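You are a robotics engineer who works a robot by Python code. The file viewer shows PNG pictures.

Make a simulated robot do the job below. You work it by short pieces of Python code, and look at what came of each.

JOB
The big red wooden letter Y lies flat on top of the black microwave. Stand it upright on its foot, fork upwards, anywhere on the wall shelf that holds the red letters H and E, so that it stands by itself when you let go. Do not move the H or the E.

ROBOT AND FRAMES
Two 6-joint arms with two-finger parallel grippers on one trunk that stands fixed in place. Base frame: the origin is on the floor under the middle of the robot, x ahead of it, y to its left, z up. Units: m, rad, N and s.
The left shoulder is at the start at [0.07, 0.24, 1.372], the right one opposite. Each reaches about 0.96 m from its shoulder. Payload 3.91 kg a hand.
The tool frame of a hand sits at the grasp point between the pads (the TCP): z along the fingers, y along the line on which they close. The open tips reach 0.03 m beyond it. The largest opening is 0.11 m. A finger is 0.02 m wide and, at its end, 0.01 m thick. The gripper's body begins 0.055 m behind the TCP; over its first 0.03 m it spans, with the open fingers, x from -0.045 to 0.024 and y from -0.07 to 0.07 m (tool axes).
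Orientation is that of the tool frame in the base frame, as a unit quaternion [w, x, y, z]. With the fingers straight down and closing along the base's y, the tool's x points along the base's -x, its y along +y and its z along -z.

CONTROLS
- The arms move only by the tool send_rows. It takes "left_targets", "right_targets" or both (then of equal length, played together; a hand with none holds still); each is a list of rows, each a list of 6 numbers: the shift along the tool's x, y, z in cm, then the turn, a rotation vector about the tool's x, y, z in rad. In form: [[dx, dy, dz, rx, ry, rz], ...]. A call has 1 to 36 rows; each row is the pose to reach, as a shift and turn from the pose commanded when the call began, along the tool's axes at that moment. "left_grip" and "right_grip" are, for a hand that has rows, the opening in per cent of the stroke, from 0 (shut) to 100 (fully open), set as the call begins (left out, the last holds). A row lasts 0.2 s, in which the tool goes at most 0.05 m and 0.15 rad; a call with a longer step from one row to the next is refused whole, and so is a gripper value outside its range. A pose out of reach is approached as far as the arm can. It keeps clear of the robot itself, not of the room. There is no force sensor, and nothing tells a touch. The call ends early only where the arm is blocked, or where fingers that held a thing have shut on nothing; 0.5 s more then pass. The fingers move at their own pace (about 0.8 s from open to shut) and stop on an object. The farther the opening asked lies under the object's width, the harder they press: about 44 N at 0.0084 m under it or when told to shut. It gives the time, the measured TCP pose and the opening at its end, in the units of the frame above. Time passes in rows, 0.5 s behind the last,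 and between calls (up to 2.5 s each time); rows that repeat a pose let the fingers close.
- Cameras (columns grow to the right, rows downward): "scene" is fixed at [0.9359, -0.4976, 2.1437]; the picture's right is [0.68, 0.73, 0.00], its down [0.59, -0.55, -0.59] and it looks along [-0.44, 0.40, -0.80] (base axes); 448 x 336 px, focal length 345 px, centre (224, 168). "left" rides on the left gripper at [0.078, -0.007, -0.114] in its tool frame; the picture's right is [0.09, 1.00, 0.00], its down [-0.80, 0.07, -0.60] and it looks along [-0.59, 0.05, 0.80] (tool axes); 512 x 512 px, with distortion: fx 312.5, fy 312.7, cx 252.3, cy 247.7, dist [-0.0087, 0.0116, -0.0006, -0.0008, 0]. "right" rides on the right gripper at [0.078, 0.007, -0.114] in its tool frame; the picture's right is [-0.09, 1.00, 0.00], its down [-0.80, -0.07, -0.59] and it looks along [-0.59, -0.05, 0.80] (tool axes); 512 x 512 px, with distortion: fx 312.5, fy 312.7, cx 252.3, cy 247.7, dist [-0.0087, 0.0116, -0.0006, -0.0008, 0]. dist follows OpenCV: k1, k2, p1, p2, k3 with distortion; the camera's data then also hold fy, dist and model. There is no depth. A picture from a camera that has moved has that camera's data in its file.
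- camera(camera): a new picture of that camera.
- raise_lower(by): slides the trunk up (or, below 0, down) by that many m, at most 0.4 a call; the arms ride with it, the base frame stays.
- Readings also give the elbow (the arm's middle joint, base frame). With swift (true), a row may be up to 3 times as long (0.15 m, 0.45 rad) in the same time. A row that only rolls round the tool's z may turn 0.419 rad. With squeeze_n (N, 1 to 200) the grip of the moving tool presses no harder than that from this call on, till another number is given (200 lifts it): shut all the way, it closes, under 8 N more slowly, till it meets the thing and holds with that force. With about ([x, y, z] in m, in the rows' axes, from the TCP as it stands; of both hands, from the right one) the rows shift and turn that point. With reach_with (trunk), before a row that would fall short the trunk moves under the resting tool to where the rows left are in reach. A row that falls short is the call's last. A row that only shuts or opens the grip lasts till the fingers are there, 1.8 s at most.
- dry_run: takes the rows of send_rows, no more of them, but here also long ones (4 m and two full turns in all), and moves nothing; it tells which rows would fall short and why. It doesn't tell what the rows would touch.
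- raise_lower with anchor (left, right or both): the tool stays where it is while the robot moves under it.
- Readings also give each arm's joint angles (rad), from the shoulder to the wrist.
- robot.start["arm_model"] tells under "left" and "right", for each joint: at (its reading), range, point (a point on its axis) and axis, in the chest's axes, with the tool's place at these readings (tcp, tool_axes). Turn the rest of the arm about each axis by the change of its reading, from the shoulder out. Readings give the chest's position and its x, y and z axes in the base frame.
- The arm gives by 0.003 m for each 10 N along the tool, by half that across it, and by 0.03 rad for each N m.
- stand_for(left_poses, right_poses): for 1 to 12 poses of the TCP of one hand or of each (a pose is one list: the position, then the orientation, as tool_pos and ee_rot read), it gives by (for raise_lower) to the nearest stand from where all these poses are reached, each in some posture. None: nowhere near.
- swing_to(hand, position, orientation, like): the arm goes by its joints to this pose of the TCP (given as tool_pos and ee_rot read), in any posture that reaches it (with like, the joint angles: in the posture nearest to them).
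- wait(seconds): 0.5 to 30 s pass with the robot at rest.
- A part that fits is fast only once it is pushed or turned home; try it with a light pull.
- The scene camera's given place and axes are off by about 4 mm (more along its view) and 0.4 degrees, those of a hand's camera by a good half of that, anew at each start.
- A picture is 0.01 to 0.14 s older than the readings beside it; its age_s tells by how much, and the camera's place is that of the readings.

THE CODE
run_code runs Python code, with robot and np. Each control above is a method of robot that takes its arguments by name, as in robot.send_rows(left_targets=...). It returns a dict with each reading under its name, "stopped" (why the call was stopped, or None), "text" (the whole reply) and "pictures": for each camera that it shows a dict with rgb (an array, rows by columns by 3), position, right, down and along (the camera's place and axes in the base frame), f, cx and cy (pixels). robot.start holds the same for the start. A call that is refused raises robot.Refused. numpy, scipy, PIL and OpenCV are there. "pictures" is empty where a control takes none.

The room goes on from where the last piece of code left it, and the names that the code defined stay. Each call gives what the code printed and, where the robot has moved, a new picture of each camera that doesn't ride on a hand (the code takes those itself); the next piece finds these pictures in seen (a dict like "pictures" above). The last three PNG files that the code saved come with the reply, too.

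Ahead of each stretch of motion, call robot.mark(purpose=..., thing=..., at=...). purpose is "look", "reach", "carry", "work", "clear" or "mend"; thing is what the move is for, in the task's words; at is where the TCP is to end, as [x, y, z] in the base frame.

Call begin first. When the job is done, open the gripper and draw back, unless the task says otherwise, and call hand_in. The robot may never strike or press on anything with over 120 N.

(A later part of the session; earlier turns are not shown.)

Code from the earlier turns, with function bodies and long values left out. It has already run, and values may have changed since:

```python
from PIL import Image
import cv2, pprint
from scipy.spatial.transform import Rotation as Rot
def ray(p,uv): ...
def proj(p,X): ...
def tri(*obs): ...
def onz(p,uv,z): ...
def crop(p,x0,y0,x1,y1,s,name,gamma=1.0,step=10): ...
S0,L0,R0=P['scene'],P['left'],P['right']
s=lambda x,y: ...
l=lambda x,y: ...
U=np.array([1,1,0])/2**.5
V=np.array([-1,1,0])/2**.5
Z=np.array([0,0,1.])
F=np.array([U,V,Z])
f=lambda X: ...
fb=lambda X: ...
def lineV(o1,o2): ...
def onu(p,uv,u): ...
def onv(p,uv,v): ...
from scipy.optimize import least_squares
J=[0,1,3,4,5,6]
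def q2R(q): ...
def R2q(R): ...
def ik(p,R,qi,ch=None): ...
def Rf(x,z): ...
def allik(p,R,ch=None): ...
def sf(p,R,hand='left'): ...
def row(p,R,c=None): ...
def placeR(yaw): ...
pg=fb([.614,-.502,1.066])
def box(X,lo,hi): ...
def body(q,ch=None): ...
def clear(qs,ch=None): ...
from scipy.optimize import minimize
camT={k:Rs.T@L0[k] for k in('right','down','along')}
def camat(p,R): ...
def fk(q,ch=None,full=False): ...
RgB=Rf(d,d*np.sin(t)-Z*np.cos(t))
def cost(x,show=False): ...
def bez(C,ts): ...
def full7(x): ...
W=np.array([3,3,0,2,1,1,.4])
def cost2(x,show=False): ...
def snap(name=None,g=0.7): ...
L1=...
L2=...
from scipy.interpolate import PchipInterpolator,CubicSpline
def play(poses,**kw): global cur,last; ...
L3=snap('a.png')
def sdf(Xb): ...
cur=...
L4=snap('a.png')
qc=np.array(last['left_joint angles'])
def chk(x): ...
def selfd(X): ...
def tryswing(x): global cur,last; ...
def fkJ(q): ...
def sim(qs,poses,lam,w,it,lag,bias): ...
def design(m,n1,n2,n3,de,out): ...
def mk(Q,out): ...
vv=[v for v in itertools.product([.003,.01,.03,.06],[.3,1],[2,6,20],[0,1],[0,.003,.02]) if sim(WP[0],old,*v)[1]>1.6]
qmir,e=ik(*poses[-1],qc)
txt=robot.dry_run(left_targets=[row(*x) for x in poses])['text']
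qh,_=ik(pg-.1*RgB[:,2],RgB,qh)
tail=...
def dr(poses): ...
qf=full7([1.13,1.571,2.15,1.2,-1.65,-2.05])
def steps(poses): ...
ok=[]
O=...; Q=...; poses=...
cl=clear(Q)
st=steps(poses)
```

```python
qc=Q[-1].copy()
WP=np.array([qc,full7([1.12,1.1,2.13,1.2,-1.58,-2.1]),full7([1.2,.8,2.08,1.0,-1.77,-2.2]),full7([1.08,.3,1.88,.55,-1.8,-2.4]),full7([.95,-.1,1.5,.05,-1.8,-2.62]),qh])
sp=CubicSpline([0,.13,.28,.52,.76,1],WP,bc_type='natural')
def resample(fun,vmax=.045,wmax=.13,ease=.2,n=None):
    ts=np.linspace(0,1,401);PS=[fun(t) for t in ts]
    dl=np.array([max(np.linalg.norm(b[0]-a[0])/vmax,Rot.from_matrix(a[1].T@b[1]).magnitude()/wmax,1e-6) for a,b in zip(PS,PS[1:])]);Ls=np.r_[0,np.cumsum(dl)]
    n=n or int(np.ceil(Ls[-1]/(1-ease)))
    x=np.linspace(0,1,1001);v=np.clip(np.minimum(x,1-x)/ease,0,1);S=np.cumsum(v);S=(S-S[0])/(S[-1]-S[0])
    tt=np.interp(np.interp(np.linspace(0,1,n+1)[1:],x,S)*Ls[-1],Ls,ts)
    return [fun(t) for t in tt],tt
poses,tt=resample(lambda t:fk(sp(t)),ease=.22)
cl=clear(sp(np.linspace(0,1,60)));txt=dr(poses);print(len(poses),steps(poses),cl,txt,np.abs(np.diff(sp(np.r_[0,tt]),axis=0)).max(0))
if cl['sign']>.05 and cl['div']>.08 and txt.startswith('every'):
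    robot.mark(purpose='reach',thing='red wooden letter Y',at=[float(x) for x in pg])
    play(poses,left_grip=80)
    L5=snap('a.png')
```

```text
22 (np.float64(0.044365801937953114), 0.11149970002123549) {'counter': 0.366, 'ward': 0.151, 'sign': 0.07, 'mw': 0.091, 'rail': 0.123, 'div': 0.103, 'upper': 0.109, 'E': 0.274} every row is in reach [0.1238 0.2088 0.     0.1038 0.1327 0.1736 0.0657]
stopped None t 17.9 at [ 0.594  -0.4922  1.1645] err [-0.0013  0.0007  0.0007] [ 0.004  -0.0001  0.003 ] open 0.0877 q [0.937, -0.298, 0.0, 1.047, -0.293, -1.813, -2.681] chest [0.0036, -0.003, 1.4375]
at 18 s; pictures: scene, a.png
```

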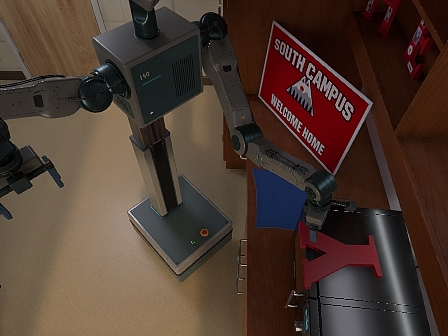

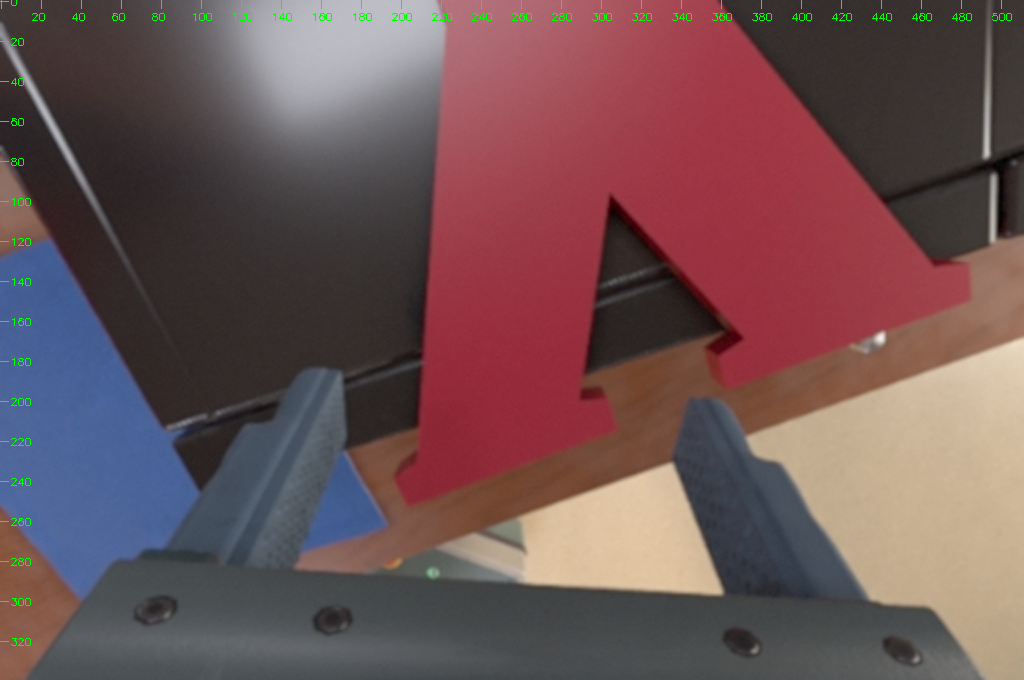

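```python
crop(L5,130,80,390,270,5,'a.png',.6)
crop(L0,0,200,80,290,12,'b.png',.7,5)
crop(L3,240,245,320,300,14,'c.png',.7,5)
for n,a,b,c in [('tip',(298.5,221),(34,217),(204,252)),('tipin',(301.7,247),(11,243),(308,214.5)),('notch',(306,243.5),(22,246),(290,200)),('crotch',(326.5,252.5),(44,271),(305,96)),('n2',(307.5,261),(8,260.5),(371,168))]:
    X,e=tri((S0,a),(L0,b),(L5,c));X2,e2=tri((L0,b),(L5,c));print(n,f(X),np.round(e,4),f(X2),np.round(e2,4))
```

```text
tip [ 0.5558 -0.4344  1.0582] [0.0067 0.0075 0.0018] [ 0.5596 -0.4358  1.0599] [0.004 0.004]
tipin [ 0.5569 -0.5277  1.0574] [0.0052 0.0073 0.003 ] [ 0.5609 -0.5243  1.064 ] [0.0038 0.0038]
notch [ 0.5734 -0.5165  1.059 ] [0.0064 0.0083 0.0021] [ 0.5775 -0.5149  1.0641] [0.0045 0.0045]
crotch [ 0.6373 -0.5469  1.0584] [0.0057 0.0064 0.0016] [ 0.64   -0.5475  1.0594] [0.0037 0.0037]
n2 [ 0.5732 -0.5787  1.0573] [0.0074 0.0079 0.0019] [ 0.5774 -0.5779  1.0607] [0.0042 0.0042]
at 18 s; pictures: a.png, b.png, c.png
```

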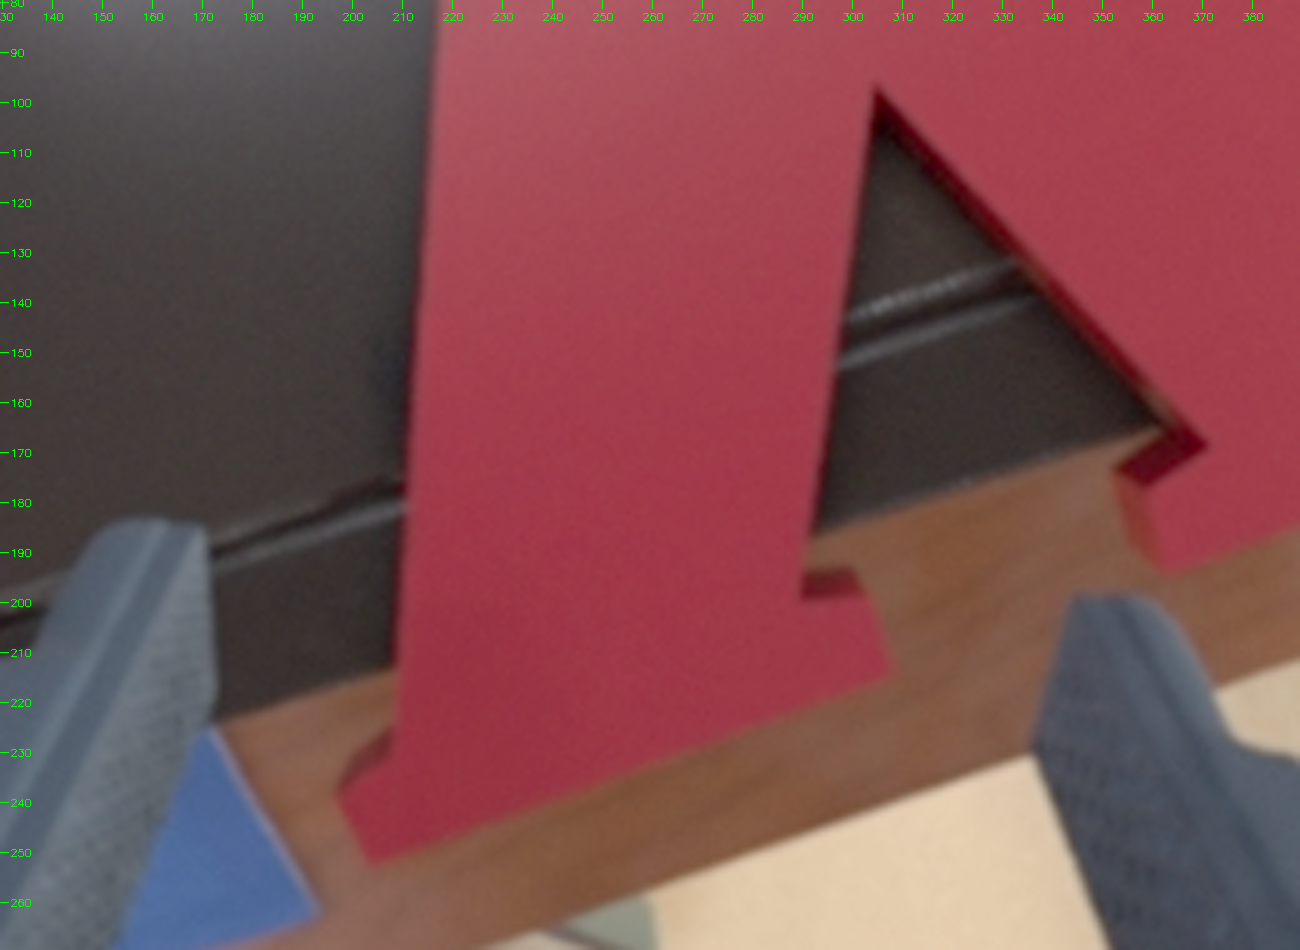

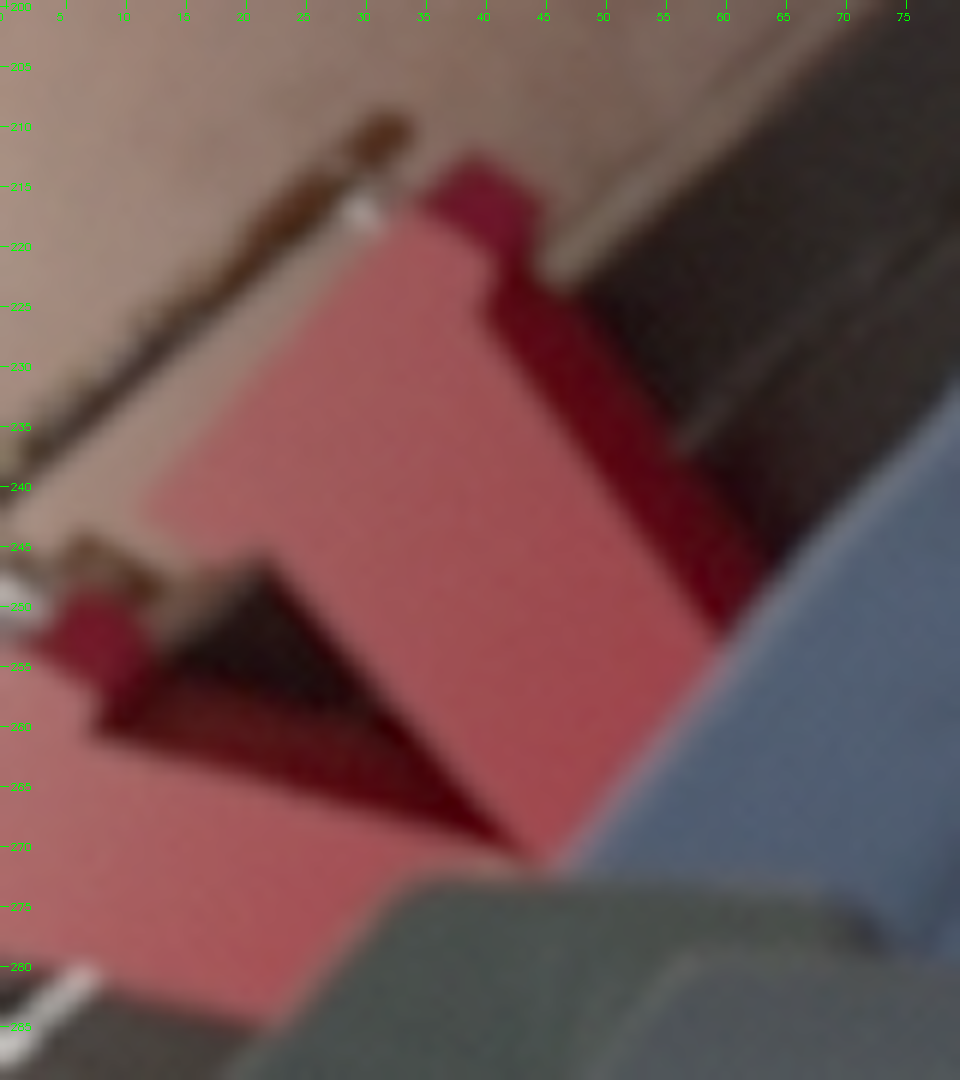

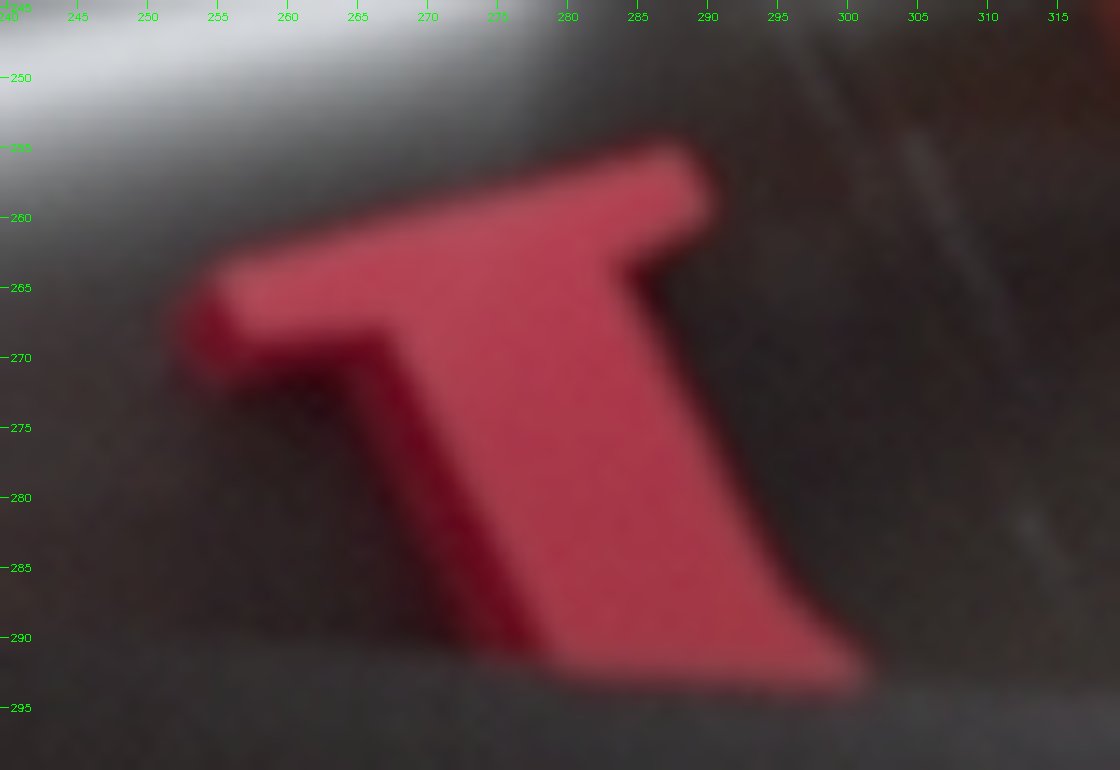

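```python
C0=np.array([camT[k] for k in('right','down','along')]).T;C0=Rot.from_matrix(C0).as_matrix();c0=camT['position']
def Cm(p): return Rot.from_matrix(np.array([p[k] for k in('right','down','along')]).T).as_matrix()
def toolof(p):
    R=Cm(p)@C0.T;return p['position']-R@c0,R
def adj(p,x):
    C=Cm(p);c=dict(p);c['position']=p['position']+C@x[:3];C=C@Rot.from_rotvec(x[3:6]).as_matrix()
    c['right'],c['down'],c['along']=C.T;return c
PICS={'S':S0,'0':L0,'1':L1,'2':L2,'3':L3,'4':L4,'5':L5}
OBS={
'Ytip':{'S':(298.5,221),'0':(33.8,216.7),'5':(204,252.5)},
'Ytipin':{'S':(301.7,247),'0':(10.7,242.5),'5':(308,214.7)},
'Ynotch':{'S':(306,243.5),'0':(21.5,245),'5':(289.5,199.7)},
'Ycrotch':{'S':(326.5,252.5),'0':(44.5,271.3),'5':(304.7,96)},
'Yn2':{'S':(307.5,261),'0':(6.7,260.8),'5':(371.5,168.5)},
'Ytip2':{'S':(305,286.5),'5':(484.5,148.5)},
'Yfoot1':{'S':(372,234.5),'3':(254.5,263.5)},
'Yfoot2':{'S':(382,275.5),'3':(288,254.3)},
'Yst1':{'S':(368.5,244.5),'3':(267.5,267.8)},
'Yst2':{'S':(373.5,264),'3':(283,263.3)},
'Tbot':{'0':(39,212)},
'FE':{'S':(412.3,79),'2':(76,175)},
'Fdin':{'S':(394,130.5),'2':(238,242),'3':(204.5,211),'4':(190,229.5)},
'Fleft':{'S':(353,12)},
'Ffar':{'3':(367,195),'4':(351,206)},
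'ulow':{'S':(440,51),'2':(345.5,121),'3':(315,57.5),'4':(281.5,105)},
'uhi':{'S':(444,45),'2':(356,110),'3':(326,42.5),'4':(290,92)},
'sign':{'S':(372.5,103),'0':(331.5,247),'1':(313,139.5)},
'signb':{'S':s(1000,530),'0':l(559,263),'1':(292,242)},
'cloth1':{'S':s(770,683),'0':l(160,172),'5':(193.5,262.5)},
'cloth2':{'S':s(951,510),'0':l(548,191),'1':(276,270)},
}
OBS.pop('Tbot');OBS.pop('Fleft')
FING=[([.01,-.04385,.03],(170.5,184.5)),([-.01,-.04385,.03],(173,218)),([.01,.04385,.03],(344,198.5)),([-.01,.04385,.03],(336,230.5)),([.01,-.0549,.03],(149,183)),([.01,.0549,.03],(365.5,200.5)),([-.01,.0549,.03],(354,230))]
camTool=camat(np.zeros(3),np.eye(3))
print([(proj(camTool,a)-b).round(1).tolist() for a,b in FING])
RAIL=[('S',(374,76)),('S',(395,136)),('S',(353,12)),('0',(366,265)),('0',(480,203)),('1',(233,111)),('1',(438,99)),('1',(58,121.3)),('2',(285,241.7)),('2',(150,244.5)),('3',(49,227)),('4',(46,251))]
def bundle():
    names=list(OBS);X0=np.array([f(tri(*[(PICS[k],uv) for k,uv in OBS[n].items()])[0]) for n in names]);keys=[k for k in PICS if k!='S'];nk=len(keys)
    def cams(x):
        c={k:adj(PICS[k],x[:6]+x[16+6*i:22+6*i]) for i,k in enumerate(keys)};c['S']=adj(S0,x[6:12]);return c
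    def res(x,show=False):
        c=cams(x);X=x[16+6*nk:].reshape(-1,3);zy,zf,uf,yw=x[12:16]
        r=[x[:3]/.002,x[3:6]/.004,x[6:9]/.004,x[9:12]/.007,(x[16:16+6*nk].reshape(-1,6)/[.001,.001,.001,.002,.002,.002]).ravel()]
        for n,P_ in zip(names,X):
            for k,uv in OBS[n].items(): r.append((proj(c[k],fb(P_))-uv)/(.7 if n[0]=='Y' else 1.0))
            if show: print(n,P_,[a.round(1).tolist() for a in r[-len(OBS[n]):]])
            if n[0]=='Y': r.append([(P_[2]-zy)/.0005])
            if n[0]=='F': r.append([(P_[2]-zf)/.0005])
            if n in('Fdin','Ffar','ulow','uhi'): r.append([(P_[0]-uf-yw*P_[1])/.001])
        ct=adj(camTool,x[:6])
        for a,b in FING: r.append((proj(ct,a)-b)/2.0)
        for k,uv in RAIL:
            o,dd=ray(c[k],uv);o,dd=f(o),f(dd);n=np.cross([yw,1,0],np.array([uf,0,zf])-o);r.append([312*dd@n/np.linalg.norm(n)])
        if show: print(np.concatenate(r[-len(RAIL)-7:]).round(1))
        return np.concatenate(r)
    r=least_squares(res,np.r_[np.zeros(12),1.058,1.296,.845,0,np.zeros(6*nk),X0.ravel()],x_scale=.001,loss='soft_l1');res(r.x,True)
    sd=np.sqrt(np.diag(np.linalg.inv(r.jac.T@r.jac)));print(r.x[:16],sd[:16]);return r.x,cams(r.x)
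xb,CB=bundle()
```

```text
[[-3.2, -5.9], [-2.9, -4.3], [-2.2, -5.7], [-3.6, -4.5], [-4.4, -6.2], [-2.5, -5.9], [-1.8, -2.5]]
Ytip [ 0.5574 -0.4353  1.0584] [[0.4, 0.4], [-0.5, 0.2], [-0.2, 0.1]]
Ytipin [ 0.5574 -0.5259  1.0586] [[-0.7, -2.2], [0.4, -0.6], [0.3, -0.3]]
Ynotch [ 0.5742 -0.516   1.0585] [[-0.1, -0.8], [0.3, -0.4], [0.2, -0.1]]
Ycrotch [ 0.6391 -0.5483  1.0585] [[0.2, 0.4], [-0.2, -0.0], [-0.1, 0.0]]
Yn2 [ 0.5744 -0.5805  1.0585] [[0.7, 0.6], [0.3, 0.1], [0.0, 0.3]]
Ytip2 [ 0.5584 -0.661   1.0584] [[0.8, -0.5], [0.1, 0.1]]
Yfoot1 [ 0.8042 -0.4752  1.0585] [[0.4, -0.2], [0.2, 0.2]]
Yfoot2 [ 0.8054 -0.6179  1.0585] [[0.4, 0.2], [-0.3, 0.8]]
Yst1 [ 0.7828 -0.5134  1.0585] [[-0.3, 0.1], [-0.1, -0.2]]
Yst2 [ 0.7842 -0.581   1.0585] [[-0.6, 0.1], [-0.2, -0.6]]
FE [0.9884 0.0626 1.2914] [[-0.2, -0.1], [0.1, -0.1]]
Fdin [ 0.851  -0.2113  1.2916] [[-0.2, 0.8], [-0.2, 0.4], [-0.2, 0.1], [0.2, 0.6]]
Ffar [ 0.8552 -0.808   1.2915] [[0.1, -0.1], [-0.0, 0.7]]
ulow [ 0.8503 -0.2089  1.5974] [[0.0, 0.3], [0.1, -0.1], [0.1, 0.3], [-0.4, -0.5]]
uhi [ 0.8506 -0.2093  1.6157] [[-0.2, 0.2], [-0.4, -0.3], [0.4, -0.2], [-0.0, 0.4]]
sign [ 0.8495 -0.0043  1.2265] [[0.5, -0.2], [-0.3, -0.0], [-0.2, 0.0]]
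signb [ 0.8108 -0.0258  0.7639] [[-0.4, -0.1], [-0.6, 0.3], [-0.7, -0.3]]
cloth1 [ 0.4327 -0.3145  0.7633] [[-0.4, -0.3], [-0.6, -0.1], [-0.3, -0.7]]
cloth2 [0.7398 0.0163 0.7561] [[-0.0, 0.1], [0.6, 0.0], [0.4, 0.3]]
[ 0.2 -0.2  0.3  0.2 -0.  -0.5 -0.7 -0.2 -0.2 -0.4 -0.2 -0.7  0.1  0.7
  0.2  0.2 -0.8  1.1  0.1 -0.   0.6 -0.4  0.3 -0.4  0.1 -0.3]
[-0.0009 -0.0023 -0.0014 -0.0003 -0.0039  0.0022  0.0041  0.0004  0.0025
 -0.002   0.0026 -0.0026  1.0585  1.2914  0.8489 -0.0076] [0.0006 0.0006 0.0011 0.0019 0.002  0.0028 0.0048 0.0036 0.0035 0.0029
 0.0034 0.0044 0.0021 0.003  0.0022 0.004 ]
at 18 s; pictures: none, as the robot has not moved
```

```python
zy=xb[12];c5=CB['5']
Y5={'tip':(204,252.5),'tipin':(308,214.7),'notch':(289.5,199.7),'ser':(302,198),'crotch':(304.7,96),'n2':(371.5,168.5),'ser2':(358.5,177.5),'tipin2':(363,194.5),'tip2':(484.5,148.5),'out0':(207.5,230.5),'out1':(216.7,80),'out2':(222,14),'in_mid':(296.7,152)}
YF={k:f(onz(c5,v,zy)) for k,v in Y5.items()}
for k,v in YF.items():print(k,v)
for c,k,uv in [(c5,'ser2',(352,173)),(c5,'ser',(300,193)),(CB['0'],'tip',(39,212)),(c5,'crotch',(303,107))]:
    r=least_squares(lambda t:proj(c,fb(YF[k]-[0,0,t[0]]))-uv,[.02]);print(k,r.x,r.fun)
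di=YF['crotch']-YF['notch'];di/=np.linalg.norm(di);do=YF['out2']-YF['out0'];do/=np.linalg.norm(do)
print(np.degrees(np.arctan2(di[1],di[0])),np.degrees(np.arctan2(do[1],do[0])))
dm=(di+do)/np.linalg.norm(di+do);nm=np.array([-dm[1],dm[0],0])
for s_ in(.025,.035,.045):
    a=YF['crotch']-s_*di;w=np.linalg.solve(np.array([nm[:2],-do[:2]]).T,(YF['out0']-a)[:2])[0];print(s_,w,a+nm*w/2)
crop(seen['scene'],270,160,400,300,7,'a.png',.6)
```

```text
tip [ 0.5574 -0.4355  1.0585]
tipin [ 0.5573 -0.5257  1.0585]
notch [ 0.5742 -0.5159  1.0585]
ser [ 0.572  -0.5253  1.0585]
crotch [ 0.6391 -0.5483  1.0585]
n2 [ 0.5746 -0.5805  1.0585]
ser2 [ 0.5715 -0.5699  1.0585]
tipin2 [ 0.5574 -0.5701  1.0585]
tip2 [ 0.5585 -0.6609  1.0585]
out0 [ 0.5742 -0.4464  1.0585]
out1 [ 0.6693 -0.4966  1.0585]
out2 [ 0.7008 -0.5142  1.0585]
in_mid [ 0.6061 -0.532   1.0585]
ser2 [0.0164] [-0.1012  0.1537]
ser [0.0137] [-0.6866  0.4011]
tip [0.0187] [-0.1061 -0.1159]
crotch [0.0139] [ -1.5299 -10.5307]
-26.564233860402144 -28.177925803505268
0.025 0.059920599071072764 [ 0.6305 -0.5105  1.0585]
0.035 0.060202232137800196 [ 0.6216 -0.5059  1.0585]
0.045 0.06048386520452778 [ 0.6127 -0.5013  1.0585]
at 18 s; pictures: a.png
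```

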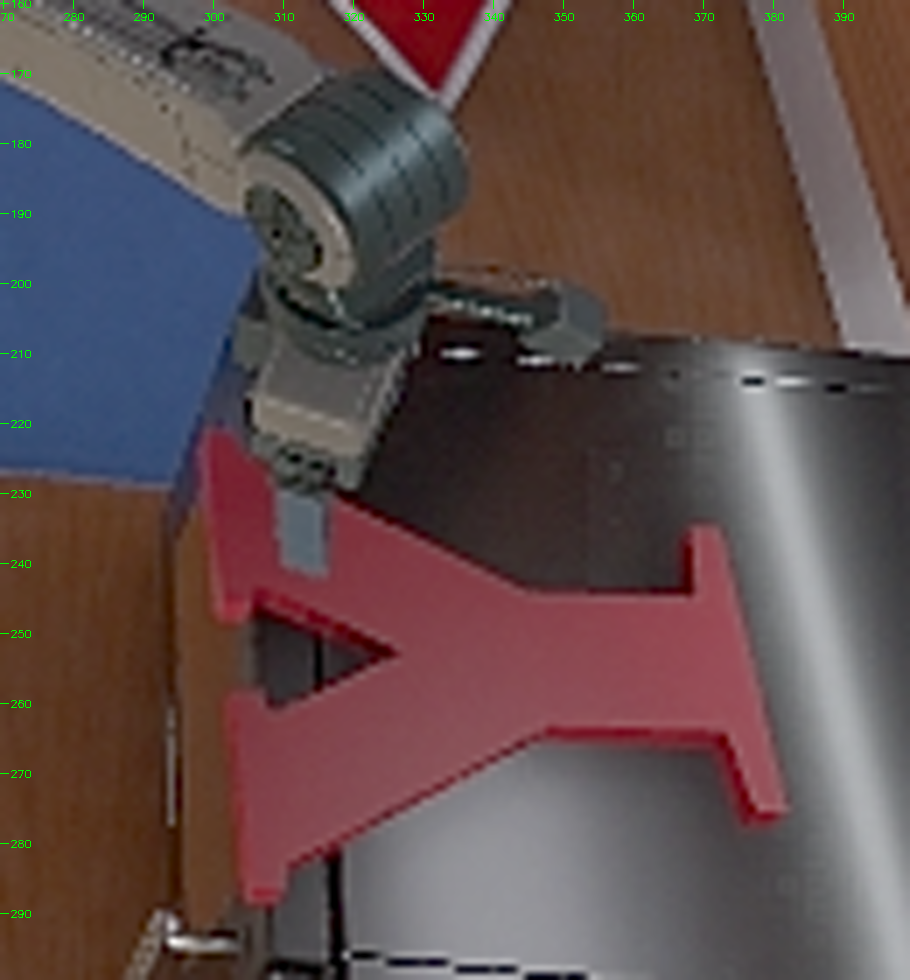

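```python
t=np.radians(10);RgB=Rf(dm,dm*np.sin(t)-Z*np.cos(t))
pc=fb([.6207,-.5055,1.051]);pg=pc-RgB[:,2]*(1.0735-1.051)/np.cos(t)
print(f(pg),ik(pg,RgB,qh))
def lin(p1,R1,fr):
    p0,R0_=cur['p'],cur['R'];rv=Rot.from_matrix(R0_.T@R1).as_rotvec()
    return [(p0+a*(p1-p0),R0_@Rot.from_rotvec(a*rv).as_matrix()) for a in fr]
print(dr(lin(pg,RgB,[.5,1])))
robot.mark(purpose='reach',thing='red wooden letter Y',at=[float(x) for x in pg])
play(lin(pg-.025*RgB[:,2],RgB,[.15,.42,.7,.9,1]),left_grip=73)
L6=snap();crop(L6,120,0,460,260,3,'a.png',.6)
c6=adj(L6,xb[:6]);print({k:proj(c6,fb(v)).round(1).tolist() for k,v in YF.items()})
```

```text
[ 0.6172 -0.5037  1.0735] (array([ 0.9679, -0.2494,  0.    ,  0.7358, -0.2244, -1.5627, -2.6536]), np.float64(1.4663809801935428e-12))
every row is in reach
stopped None t 19.3 at [ 0.6143 -0.5013  1.0986] err [0.0009 0.0004 0.0005] [0.0032 0.0028 0.0049] open 0.0798 q [0.953, -0.255, 0.0, 0.843, -0.229, -1.653, -2.669] chest [0.0037, -0.0027, 1.4375]
{'tip': [195.4, 317.3], 'tipin': [324.0, 272.7], 'notch': [300.7, 256.1], 'ser': [316.6, 253.8], 'crotch': [320.8, 130.2], 'n2': [406.5, 217.3], 'ser2': [389.3, 228.3], 'tipin2': [394.3, 248.0], 'tip2': [557.1, 189.5], 'out0': [198.6, 293.1], 'out1': [202.2, 112.7], 'out2': [205.8, 24.1], 'in_mid': [309.9, 199.9]}
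at 19 s; pictures: scene, a.png
```

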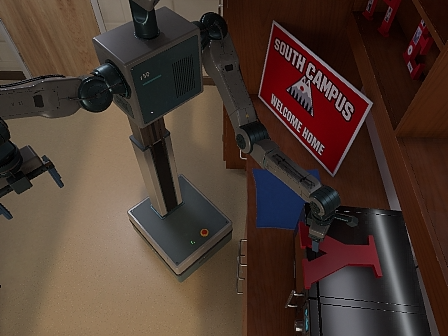

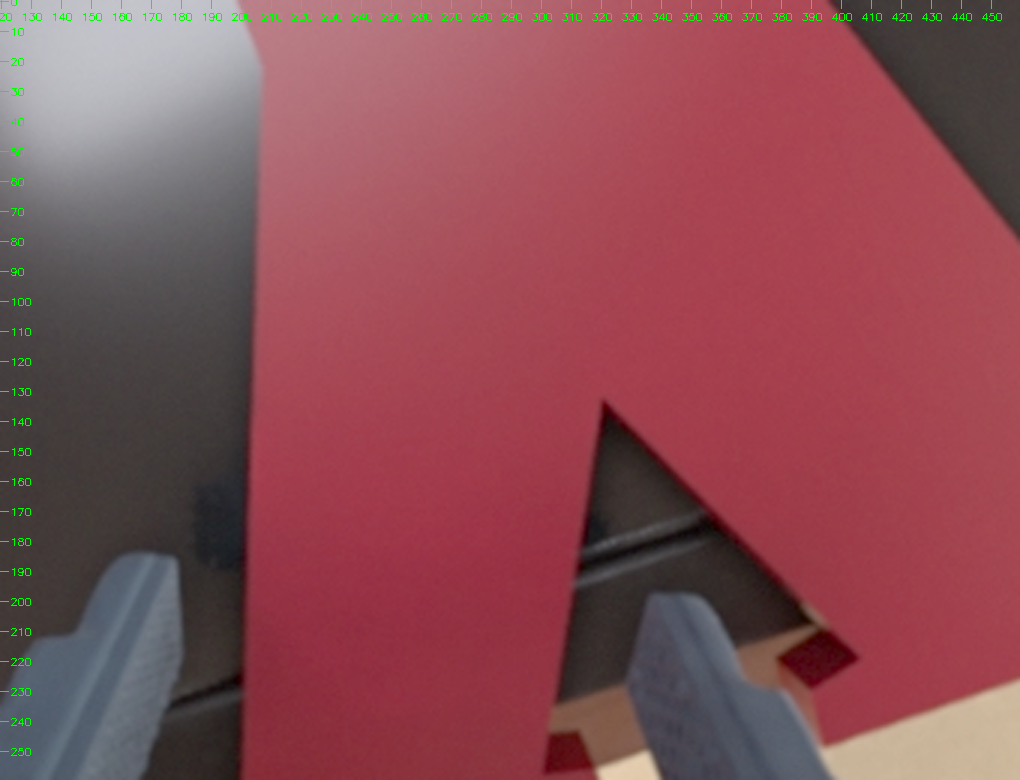

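```python
crop(L6,150,140,230,230,9,'a.png',.5,5);crop(L6,290,190,420,290,8,'b.png',.6,5)
p6,R6=toolof(L6)
for zm in (1.036,1.038,1.040,1.042,1.044):
    o=[]
    for a in ([.01,-.04,.03],[-.01,-.04,.03],[-.01,-.048,.03]):
        X=p6+R6@a;X[2]=2*zm-X[2];o.append(proj(c6,X).round(1).tolist())
    print(zm,o)
for a,b in [((390,229.3),(379,219)),((317,255),(312.5,243))]:
    X=onz(c6,a,zy);r=least_squares(lambda t:proj(c6,X-[0,0,t[0]])-b,[.02]);print(r.x,r.fun)
for a,b in [((304.7,96),(320.5,132)),((371.5,168.5),(406,218.7)),((289.5,199.7),(300.5,257.5))]:
    X,e=tri((c5,a),(c6,b));print(f(X),e)
```

```text
1.036 [[199.0, 156.9], [198.1, 185.6], [187.0, 184.7]]
1.038 [[198.2, 158.0], [197.3, 187.1], [186.0, 186.2]]
1.04 [[197.3, 159.1], [196.5, 188.7], [185.0, 187.8]]
1.042 [[196.5, 160.3], [195.7, 190.3], [184.0, 189.4]]
1.044 [[195.6, 161.5], [194.8, 192.0], [182.9, 191.1]]
[0.0168] [ 0.2325 -0.2376]
[0.0164] [-0.4642  0.1952]
[ 0.6393 -0.5473  1.0638] [0.0001795020129101601, 0.00017950201291035633]
[ 0.5754 -0.5794  1.0613] [0.0002901791321695693, 0.0002901791321696303]
[ 0.5753 -0.5157  1.062 ] [0.00010218530047321956, 0.00010218530047321658]
at 19 s; pictures: a.png, b.png
```

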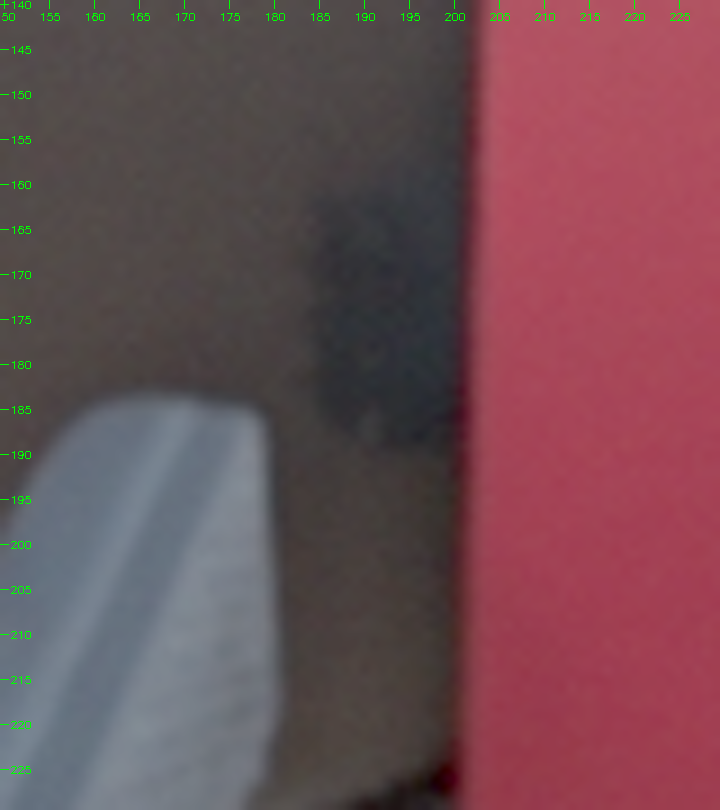

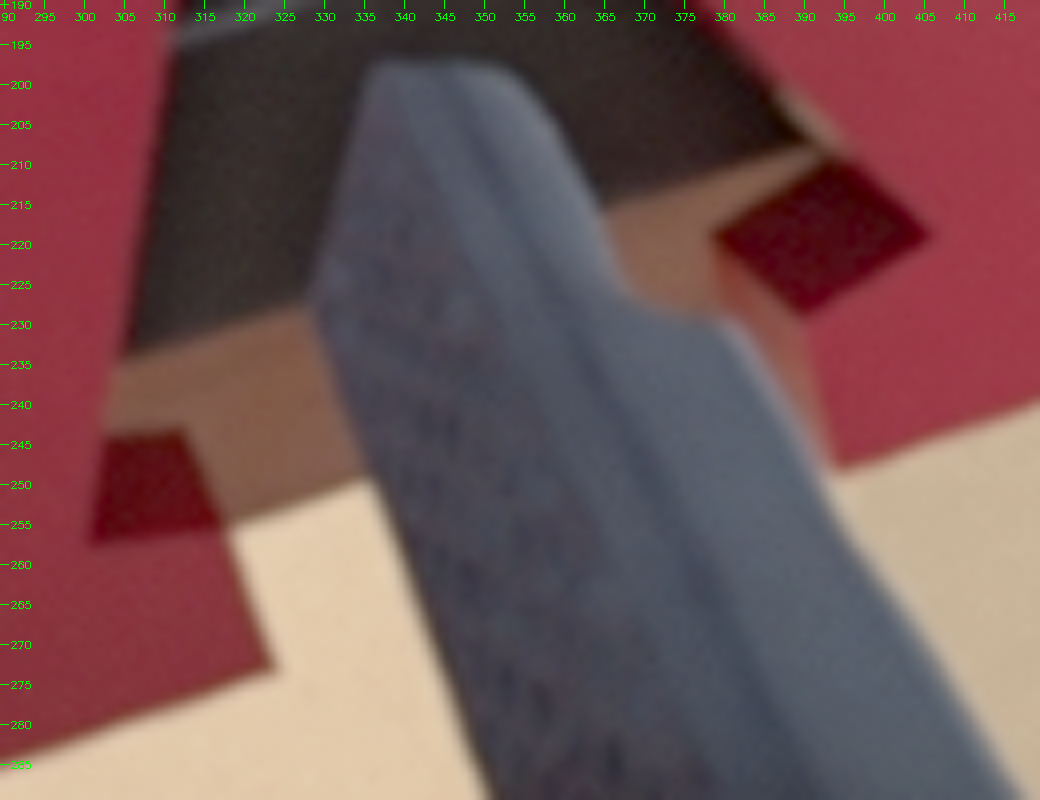

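```python
pg=pg+fb([-.0003,-.0003,-.0004])
robot.mark(purpose='reach',thing='red wooden letter Y',at=[float(x) for x in pg])
play(lin(pg,RgB,[.4,.8,1]))
L7=snap()
play([(cur['p'],cur['R'])],left_grip=0)
L8=snap('a.png')
c8=adj(L8,xb[:6]);print({k:proj(c8,fb(v)).round(1).tolist() for k,v in YF.items()})
```

```text
stopped None t 20.2 at [ 0.6163 -0.5032  1.0741] err [-0.0006  0.0008  0.001 ] [0.0032 0.0028 0.0049] open 0.0798 q [0.953, -0.248, 0.0, 0.775, -0.223, -1.585, -2.66] chest [0.0039, -0.0027, 1.4375]
stopped None t 21.4 at [ 0.6172 -0.5025  1.072 ] err [ 0.0003  0.0015 -0.0011] [0.0019 0.004  0.0005] open 0.0594 q [0.955, -0.246, 0.0, 0.766, -0.223, -1.581, -2.658] chest [0.0039, -0.0029, 1.4375]
{'tip': [190.0, 351.1], 'tipin': [333.8, 304.2], 'notch': [307.8, 286.6], 'ser': [325.7, 284.1], 'crotch': [332.7, 148.1], 'n2': [428.6, 244.6], 'ser2': [408.6, 256.6], 'tipin2': [413.6, 277.8], 'tip2': [603.7, 214.0], 'out0': [193.2, 325.8], 'out1': [195.3, 128.4], 'out2': [198.6, 25.7], 'in_mid': [319.1, 225.7]}
at 21 s; pictures: scene, a.png
```

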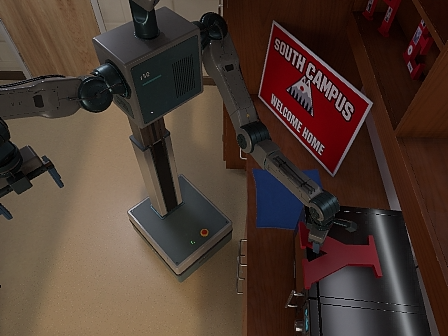

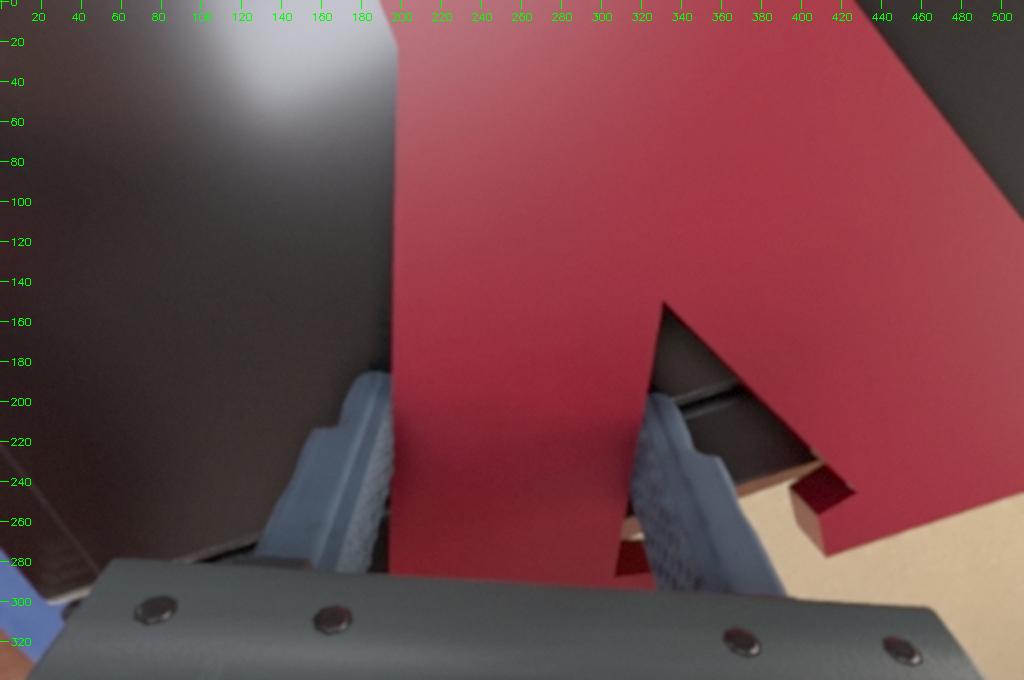

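```python
half=[(.071,0),(.071,.015),(.034,.021),(.034,.104),(.102,.230),(.113,.233),(.113,.247),(.022,.247),(.022,.233),(.032,.230)]
outl=half+[(0,.1655)]+[(-a,h) for a,h in half[::-1]]
TH=.018
YP=np.array([[a,h,n] for a,h in outl+[(0,0),(.068,.167),(-.068,.167)] for n in(-TH/2,TH/2)])
yawY=np.arctan2(.0011,.2254)  # from the fork's tips
aY=Rot.from_rotvec(Z*yawY).apply(V);RY0=np.array([aY,np.cross(Z,aY),Z]).T
oY0=fb([.5577,-.5481,zy-TH/2])-.247*RY0[:,1];print(f(oY0))
p7,R7=toolof(L7);p8,R8=toolof(L8)
pG=(p7+p8)/2;RG_=Rot.from_matrix([R7,R8]).mean().as_matrix()
RYt=RG_.T@RY0;oYt=RG_.T@(oY0-pG)   # letter in tool frame
def toolfor(o,RY): R=RY@RYt.T;return o-R@oYt,R
zf=1.2914
RYp=placeR(0)
ppre,Rpl=toolfor(fb([.77,-.055,zf+.028]),RYp);ppl,_=toolfor(fb([.93,-.055,zf]),RYp)
qpre,e=ik(ppre,Rpl,[.9,.4,0,2.1,-.4,-1.6,0]);qpl,e2=ik(ppl,Rpl,qpre);print(qpre,e,qpl,e2,f(ppl))
plift=pg+fb([-.004,.004,.04]);ql,e=ik(plift,RgB,qh);print(ql,e)
def bodyY(q):
    X,r,p,R=body(q);return np.vstack([X,p+(oYt+YP@RYt.T)@R.T]),np.r_[r,np.zeros(len(YP))],p,R
def clearY(qs):
    out={}
    for q in qs:
        X,r,_,_=bodyY(q)
        for k,v in sdf(X).items(): out[k]=round(min(out.get(k,9),float((v-r).min())),3)
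        out['self']=round(min(out.get('self',9),float((selfd(X[5:])-r[5:]).min())),3)
    return out
print(clearY([qpl]),clearY([qpre]))
def cost3(x,show=False):
    C=[ql]+[full7(x[6*i:6*i+6]) for i in range(3)]+[qpre];ts=np.linspace(0,1,21);Q=bez(C,ts);c=0;PP=[];XX=[];RR=[]
    for q in Q:
        X,r,p,R=bodyY(q);PP.append(p);XX.append(X);RR.append(R)
    XX=np.array(XX);rr=np.tile(r,len(Q));mwm=np.repeat(np.minimum(.045+.3*ts,.08),len(r))
    for k,v in sdf(XX.reshape(-1,3)).items(): c+=300*(np.maximum(0,{'mw':mwm}.get(k,.068)-(v-rr))**2).sum()
    c+=300*(np.maximum(0,.12-selfd(XX[:,5:].reshape(-1,3)))**2).sum()
    c+=100*(np.maximum(0,-.31-Q[:,1])**2+np.maximum(0,-1.87-Q[:,5])**2).sum()
    c+=1.0*(np.diff(Q,axis=0)**2*W).sum()+60*(np.diff(PP,axis=0)**2).sum()+1.0*(np.diff(np.array(RR),axis=0)**2).sum()
    if show:
        print(c,clearY(Q))
        for q,p,R in list(zip(Q,PP,RR))[::2]: print('   ',q[J].round(2),f(p).round(2),f(R[:,2]).round(2),'foot',f(p+R@oYt).round(2))
    return c
x0=np.concatenate([(ql+(qpre-ql)*a)[J] for a in(.25,.5,.75)])
r=minimize(cost3,x0,method='L-BFGS-B',options={'maxiter':80});cost3(r.x,True);xc=r.x
```

```text
[ 0.8047 -0.5469  1.0495]
[ 0.8495  0.2958  0.      2.0891 -0.5857 -1.6865 -0.221 ] 7.662973282902948e-10 [ 0.8946  0.4773  0.      1.642  -0.4155 -1.3486  0.0041] 2.8920964394998e-14 [ 0.9047 -0.0999  1.4797]
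[ 0.9691 -0.26    0.      0.8427 -0.2325 -1.6697 -2.6706] 3.1347719614893192e-09
{'counter': 0.394, 'ward': 0.403, 'sign': 0.108, 'mw': 0.334, 'rail': -0.006, 'div': 0.016, 'upper': 0.034, 'E': 0.036, 'self': 0.392} {'counter': 0.363, 'ward': 0.431, 'sign': 0.082, 'mw': 0.295, 'rail': 0.068, 'div': 0.075, 'upper': 0.071, 'E': 0.196, 'self': 0.269}
2.8337673744973606 {'counter': 0.305, 'ward': 0.431, 'sign': 0.082, 'mw': 0.041, 'rail': 0.064, 'div': 0.066, 'upper': 0.068, 'E': 0.196, 'self': 0.212}
    [ 0.97 -0.26  0.84 -0.23 -1.67 -2.67] [ 0.61 -0.5   1.11] [ 0.15 -0.08 -0.98] foot [ 0.8  -0.54  1.09]
    [ 0.88 -0.3   1.15 -0.19 -1.81 -2.42] [ 0.58 -0.49  1.16] [ 0.12 -0.19 -0.97] foot [ 0.77 -0.49  1.13]
    [ 0.8  -0.31  1.41 -0.15 -1.87 -2.18] [ 0.56 -0.47  1.2 ] [ 0.14 -0.33 -0.93] foot [ 0.74 -0.42  1.15]
    [ 0.73 -0.31  1.63 -0.14 -1.87 -1.94] [ 0.56 -0.43  1.24] [ 0.22 -0.45 -0.87] foot [ 0.73 -0.36  1.18]
    [ 0.69 -0.27  1.82 -0.16 -1.84 -1.7 ] [ 0.57 -0.4   1.28] [ 0.35 -0.52 -0.78] foot [ 0.72 -0.29  1.19]
    [ 0.68 -0.22  1.96 -0.19 -1.79 -1.47] [ 0.59 -0.35  1.31] [ 0.5  -0.55 -0.67] foot [ 0.71 -0.23  1.21]
    [ 0.69 -0.15  2.07 -0.25 -1.75 -1.24] [ 0.62 -0.31  1.36] [ 0.66 -0.51 -0.55] foot [ 0.71 -0.18  1.23]
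    [ 0.71 -0.05  2.14 -0.33 -1.73 -1.01] [ 0.65 -0.26  1.4 ] [ 0.8  -0.42 -0.43] foot [ 0.71 -0.13  1.26]
    [ 0.76  0.05  2.16 -0.42 -1.71 -0.77] [ 0.68 -0.2   1.44] [ 0.91 -0.28 -0.32] foot [ 0.72 -0.1   1.28]
    [ 0.81  0.17  2.15 -0.51 -1.7  -0.51] [ 0.71 -0.15  1.48] [ 0.97 -0.11 -0.22] foot [ 0.74 -0.07  1.3 ]
    [ 0.85  0.3   2.09 -0.59 -1.69 -0.22] [ 0.74 -0.1   1.51] [ 0.99  0.08 -0.15] foot [ 0.77 -0.05  1.32]
at 21 s; pictures: none, as the robot has not moved
```

```python
robot.mark(purpose='carry',thing='red wooden letter Y',at=[float(x) for x in ppl])
play(lin(plift,RgB,[.08,.3,.6,.87,1]))
L9=snap('a.png')
```

```text
stopped None t 22.8 at [ 0.6131 -0.5001  1.1124] err [ 0.0002 -0.0001 -0.0007] [0.0049 0.0016 0.0031] open 0.0594 q [0.956, -0.258, 0.0, 0.874, -0.234, -1.688, -2.677] chest [0.0051, -0.0029, 1.4367]
at 23 s; pictures: scene, a.png
```

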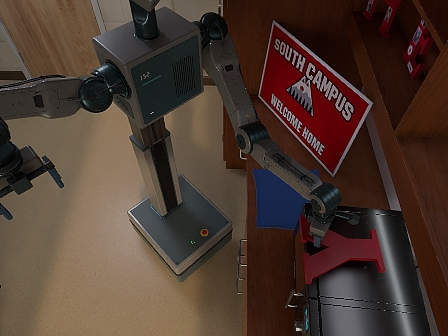

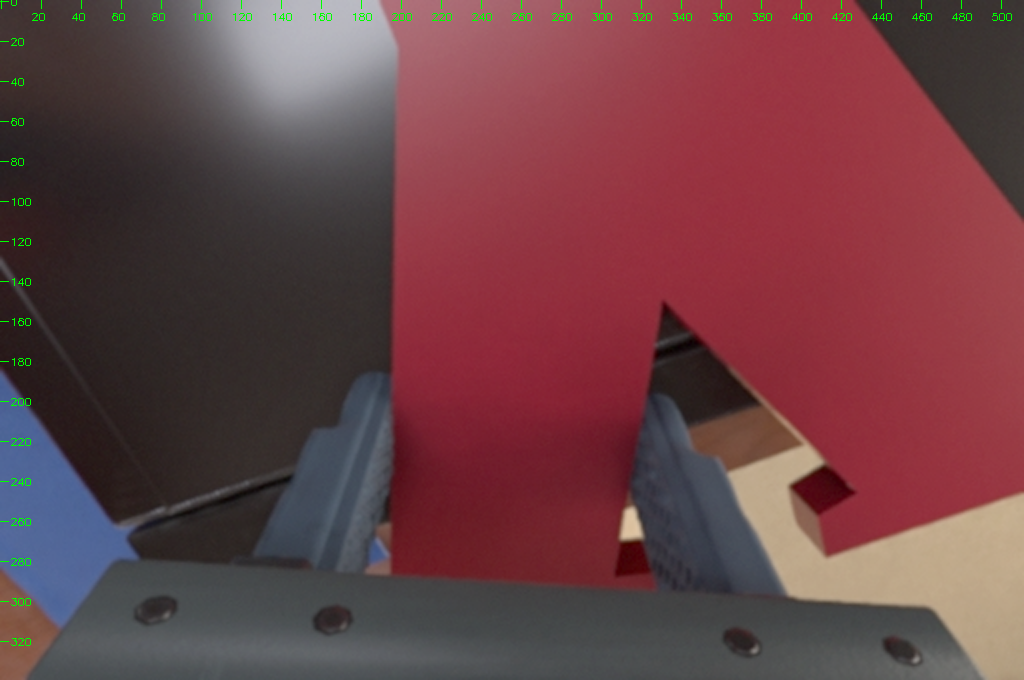

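```python
C=[ql]+[full7(xc[6*i:6*i+6]) for i in range(3)]+[qpre]
poses,tt=resample(lambda t:fk(bez(C,np.array([t]))[0]),wmax=.125,ease=.15)
txt=dr(poses);print(len(poses),steps(poses),txt)
def overlay(pic,cam,pts,x0,y0,x1,y1,sc,name,g=.6):
    crop(pic,x0,y0,x1,y1,sc,name,g);im=np.array(Image.open(name))
    for X in pts:
        u,v=proj(cam,X);cv2.circle(im,(int((u-x0+.5)*sc),int((v-y0+.5)*sc)),2,(0,255,255),-1)
    Image.fromarray(im).save(name)
if txt.startswith('every'):
    robot.mark(purpose='carry',thing='red wooden letter Y',at=[float(x) for x in ppl])
    play(poses)
    L10=snap('a.png');S10=robot.camera(camera='scene')['pictures']['scene']
    p,R=toolof(L10);overlay(S10,CB['S'],(p+(oYt+YP@RYt.T)@R.T)[1::2],320,0,448,140,7,'b.png')
```

```text
30 (np.float64(0.028939650077799257), 0.12474691626476873) every row is in reach
stopped None t 29.9 at [ 0.745  -0.0994  1.5083] err [0.0003 0.0005 0.0006] [-0.0027 -0.0004  0.001 ] open 0.0594 q [0.85, 0.309, 0.0, 2.101, -0.574, -1.7, -0.216] chest [0.0046, -0.0008, 1.437]
at 30 s; pictures: scene, a.png, b.png
```

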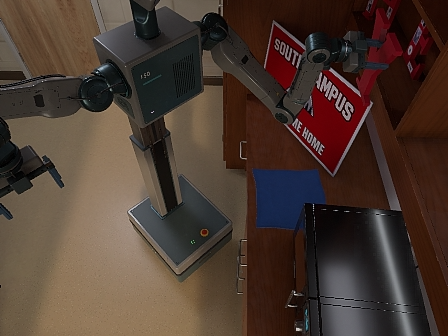

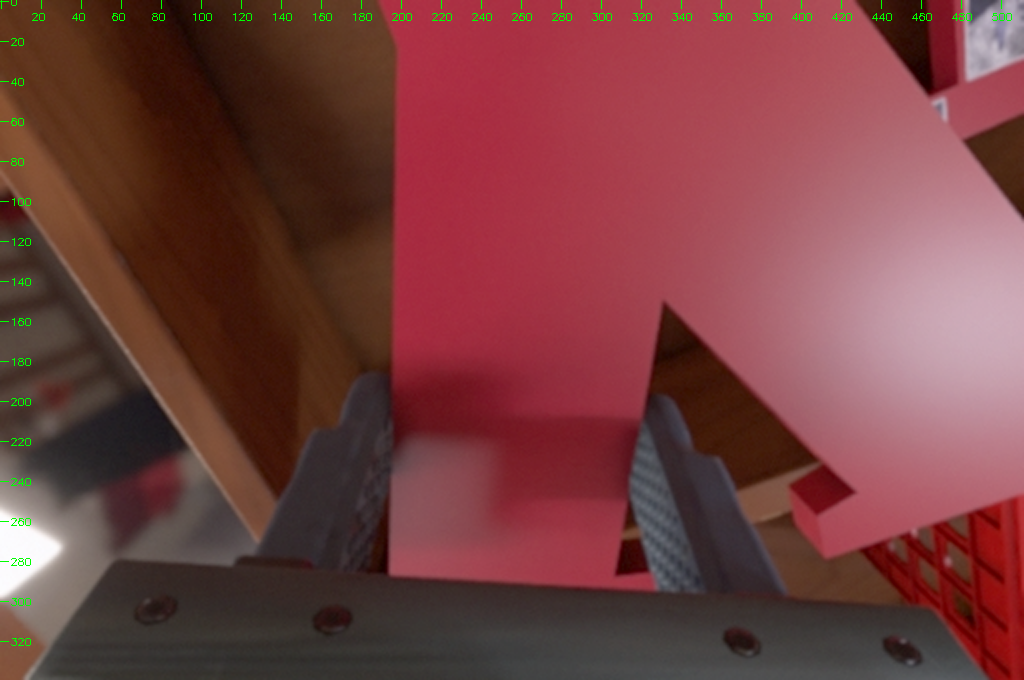

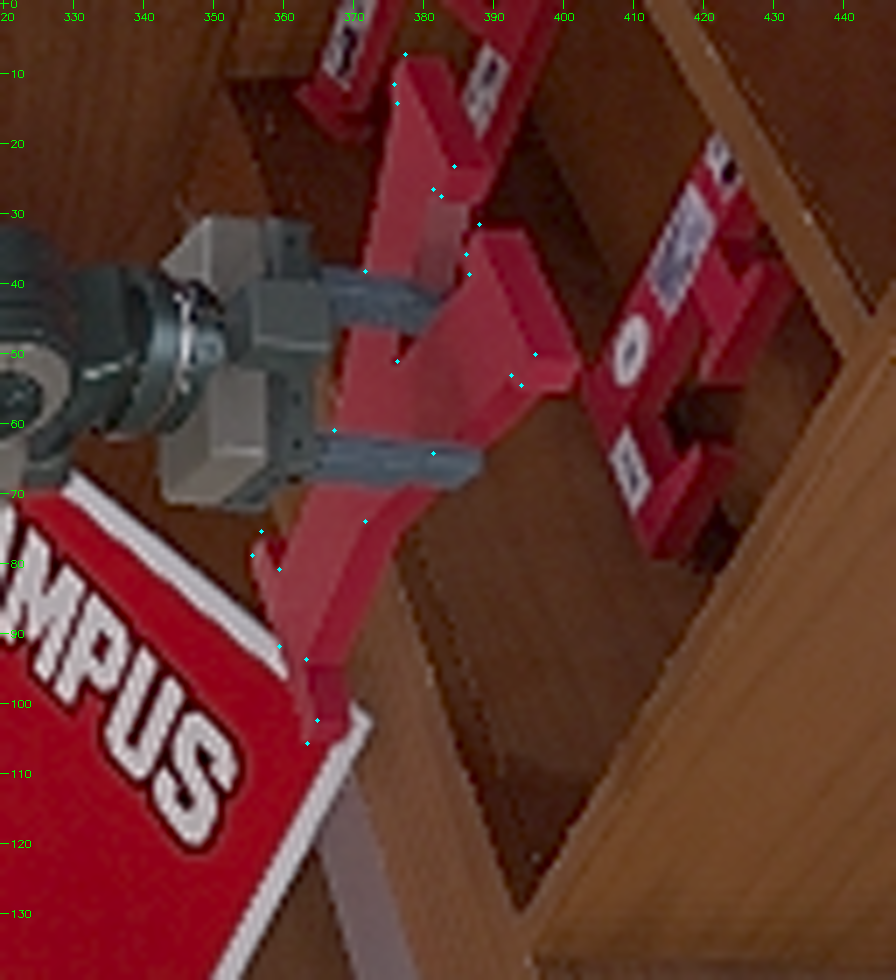

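```python
c10=adj(L10,xb[:6])
print('upper edge',onu(c10,(395,234),.85),onu(c10,(370,243.5),.85),'divider',onu(c10,(62,130),.851),onu(c10,(130,235),.851))
pabove=ppl+[0,0,.009]
Cc=[cur['p'],cur['p']+U*.11,pabove+[0,0,.019],pabove]
poses,tt=resample(lambda t:(bez(Cc,np.array([t]))[0],Rpl),vmax=.022,ease=.35)
print(len(poses),[f(p).round(3).tolist() for p,_ in poses],dr(poses))
if abs(onu(c10,(395,234),.85)[2]-1.597)<.01:
    play(poses)
    L11=snap('a.png');S11=robot.camera(camera='scene')['pictures']['scene']
    p,R=toolof(L11);overlay(S11,CB['S'],(p+(oYt+YP@RYt.T)@R.T)[1::2],350,0,448,125,9,'b.png',.5)
    print(f(p+R@oYt),F@R@RYt)
```

```text
upper edge [ 0.85   -0.0073  1.5951] [ 0.85   -0.0283  1.5957] divider [ 0.851  -0.2082  1.4247] [ 0.851  -0.2084  1.5121]
12 [[0.747, -0.1, 1.508], [0.755, -0.1, 1.508], [0.768, -0.1, 1.508], [0.786, -0.1, 1.508], [0.807, -0.1, 1.507], [0.828, -0.1, 1.507], [0.85, -0.1, 1.506], [0.871, -0.1, 1.505], [0.888, -0.1, 1.502], [0.9, -0.1, 1.497], [0.904, -0.1, 1.491], [0.905, -0.1, 1.489]] every row is in reach
stopped None t 33.3 at [ 0.9047 -0.0987  1.49  ] err [-0.      0.0012  0.0013] [0.0004 0.0032 0.0008] open 0.0594 q [0.915, 0.483, 0.0, 1.648, -0.403, -1.368, -0.014] chest [0.0045, 0.0002, 1.4367]
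[ 0.9288 -0.0534  1.302 ] [[ 0.0019  0.0048 -1.    ]
 [-1.     -0.0007 -0.0019]
 [-0.0008  1.      0.0048]]
at 33 s; pictures: scene, a.png, b.png
```

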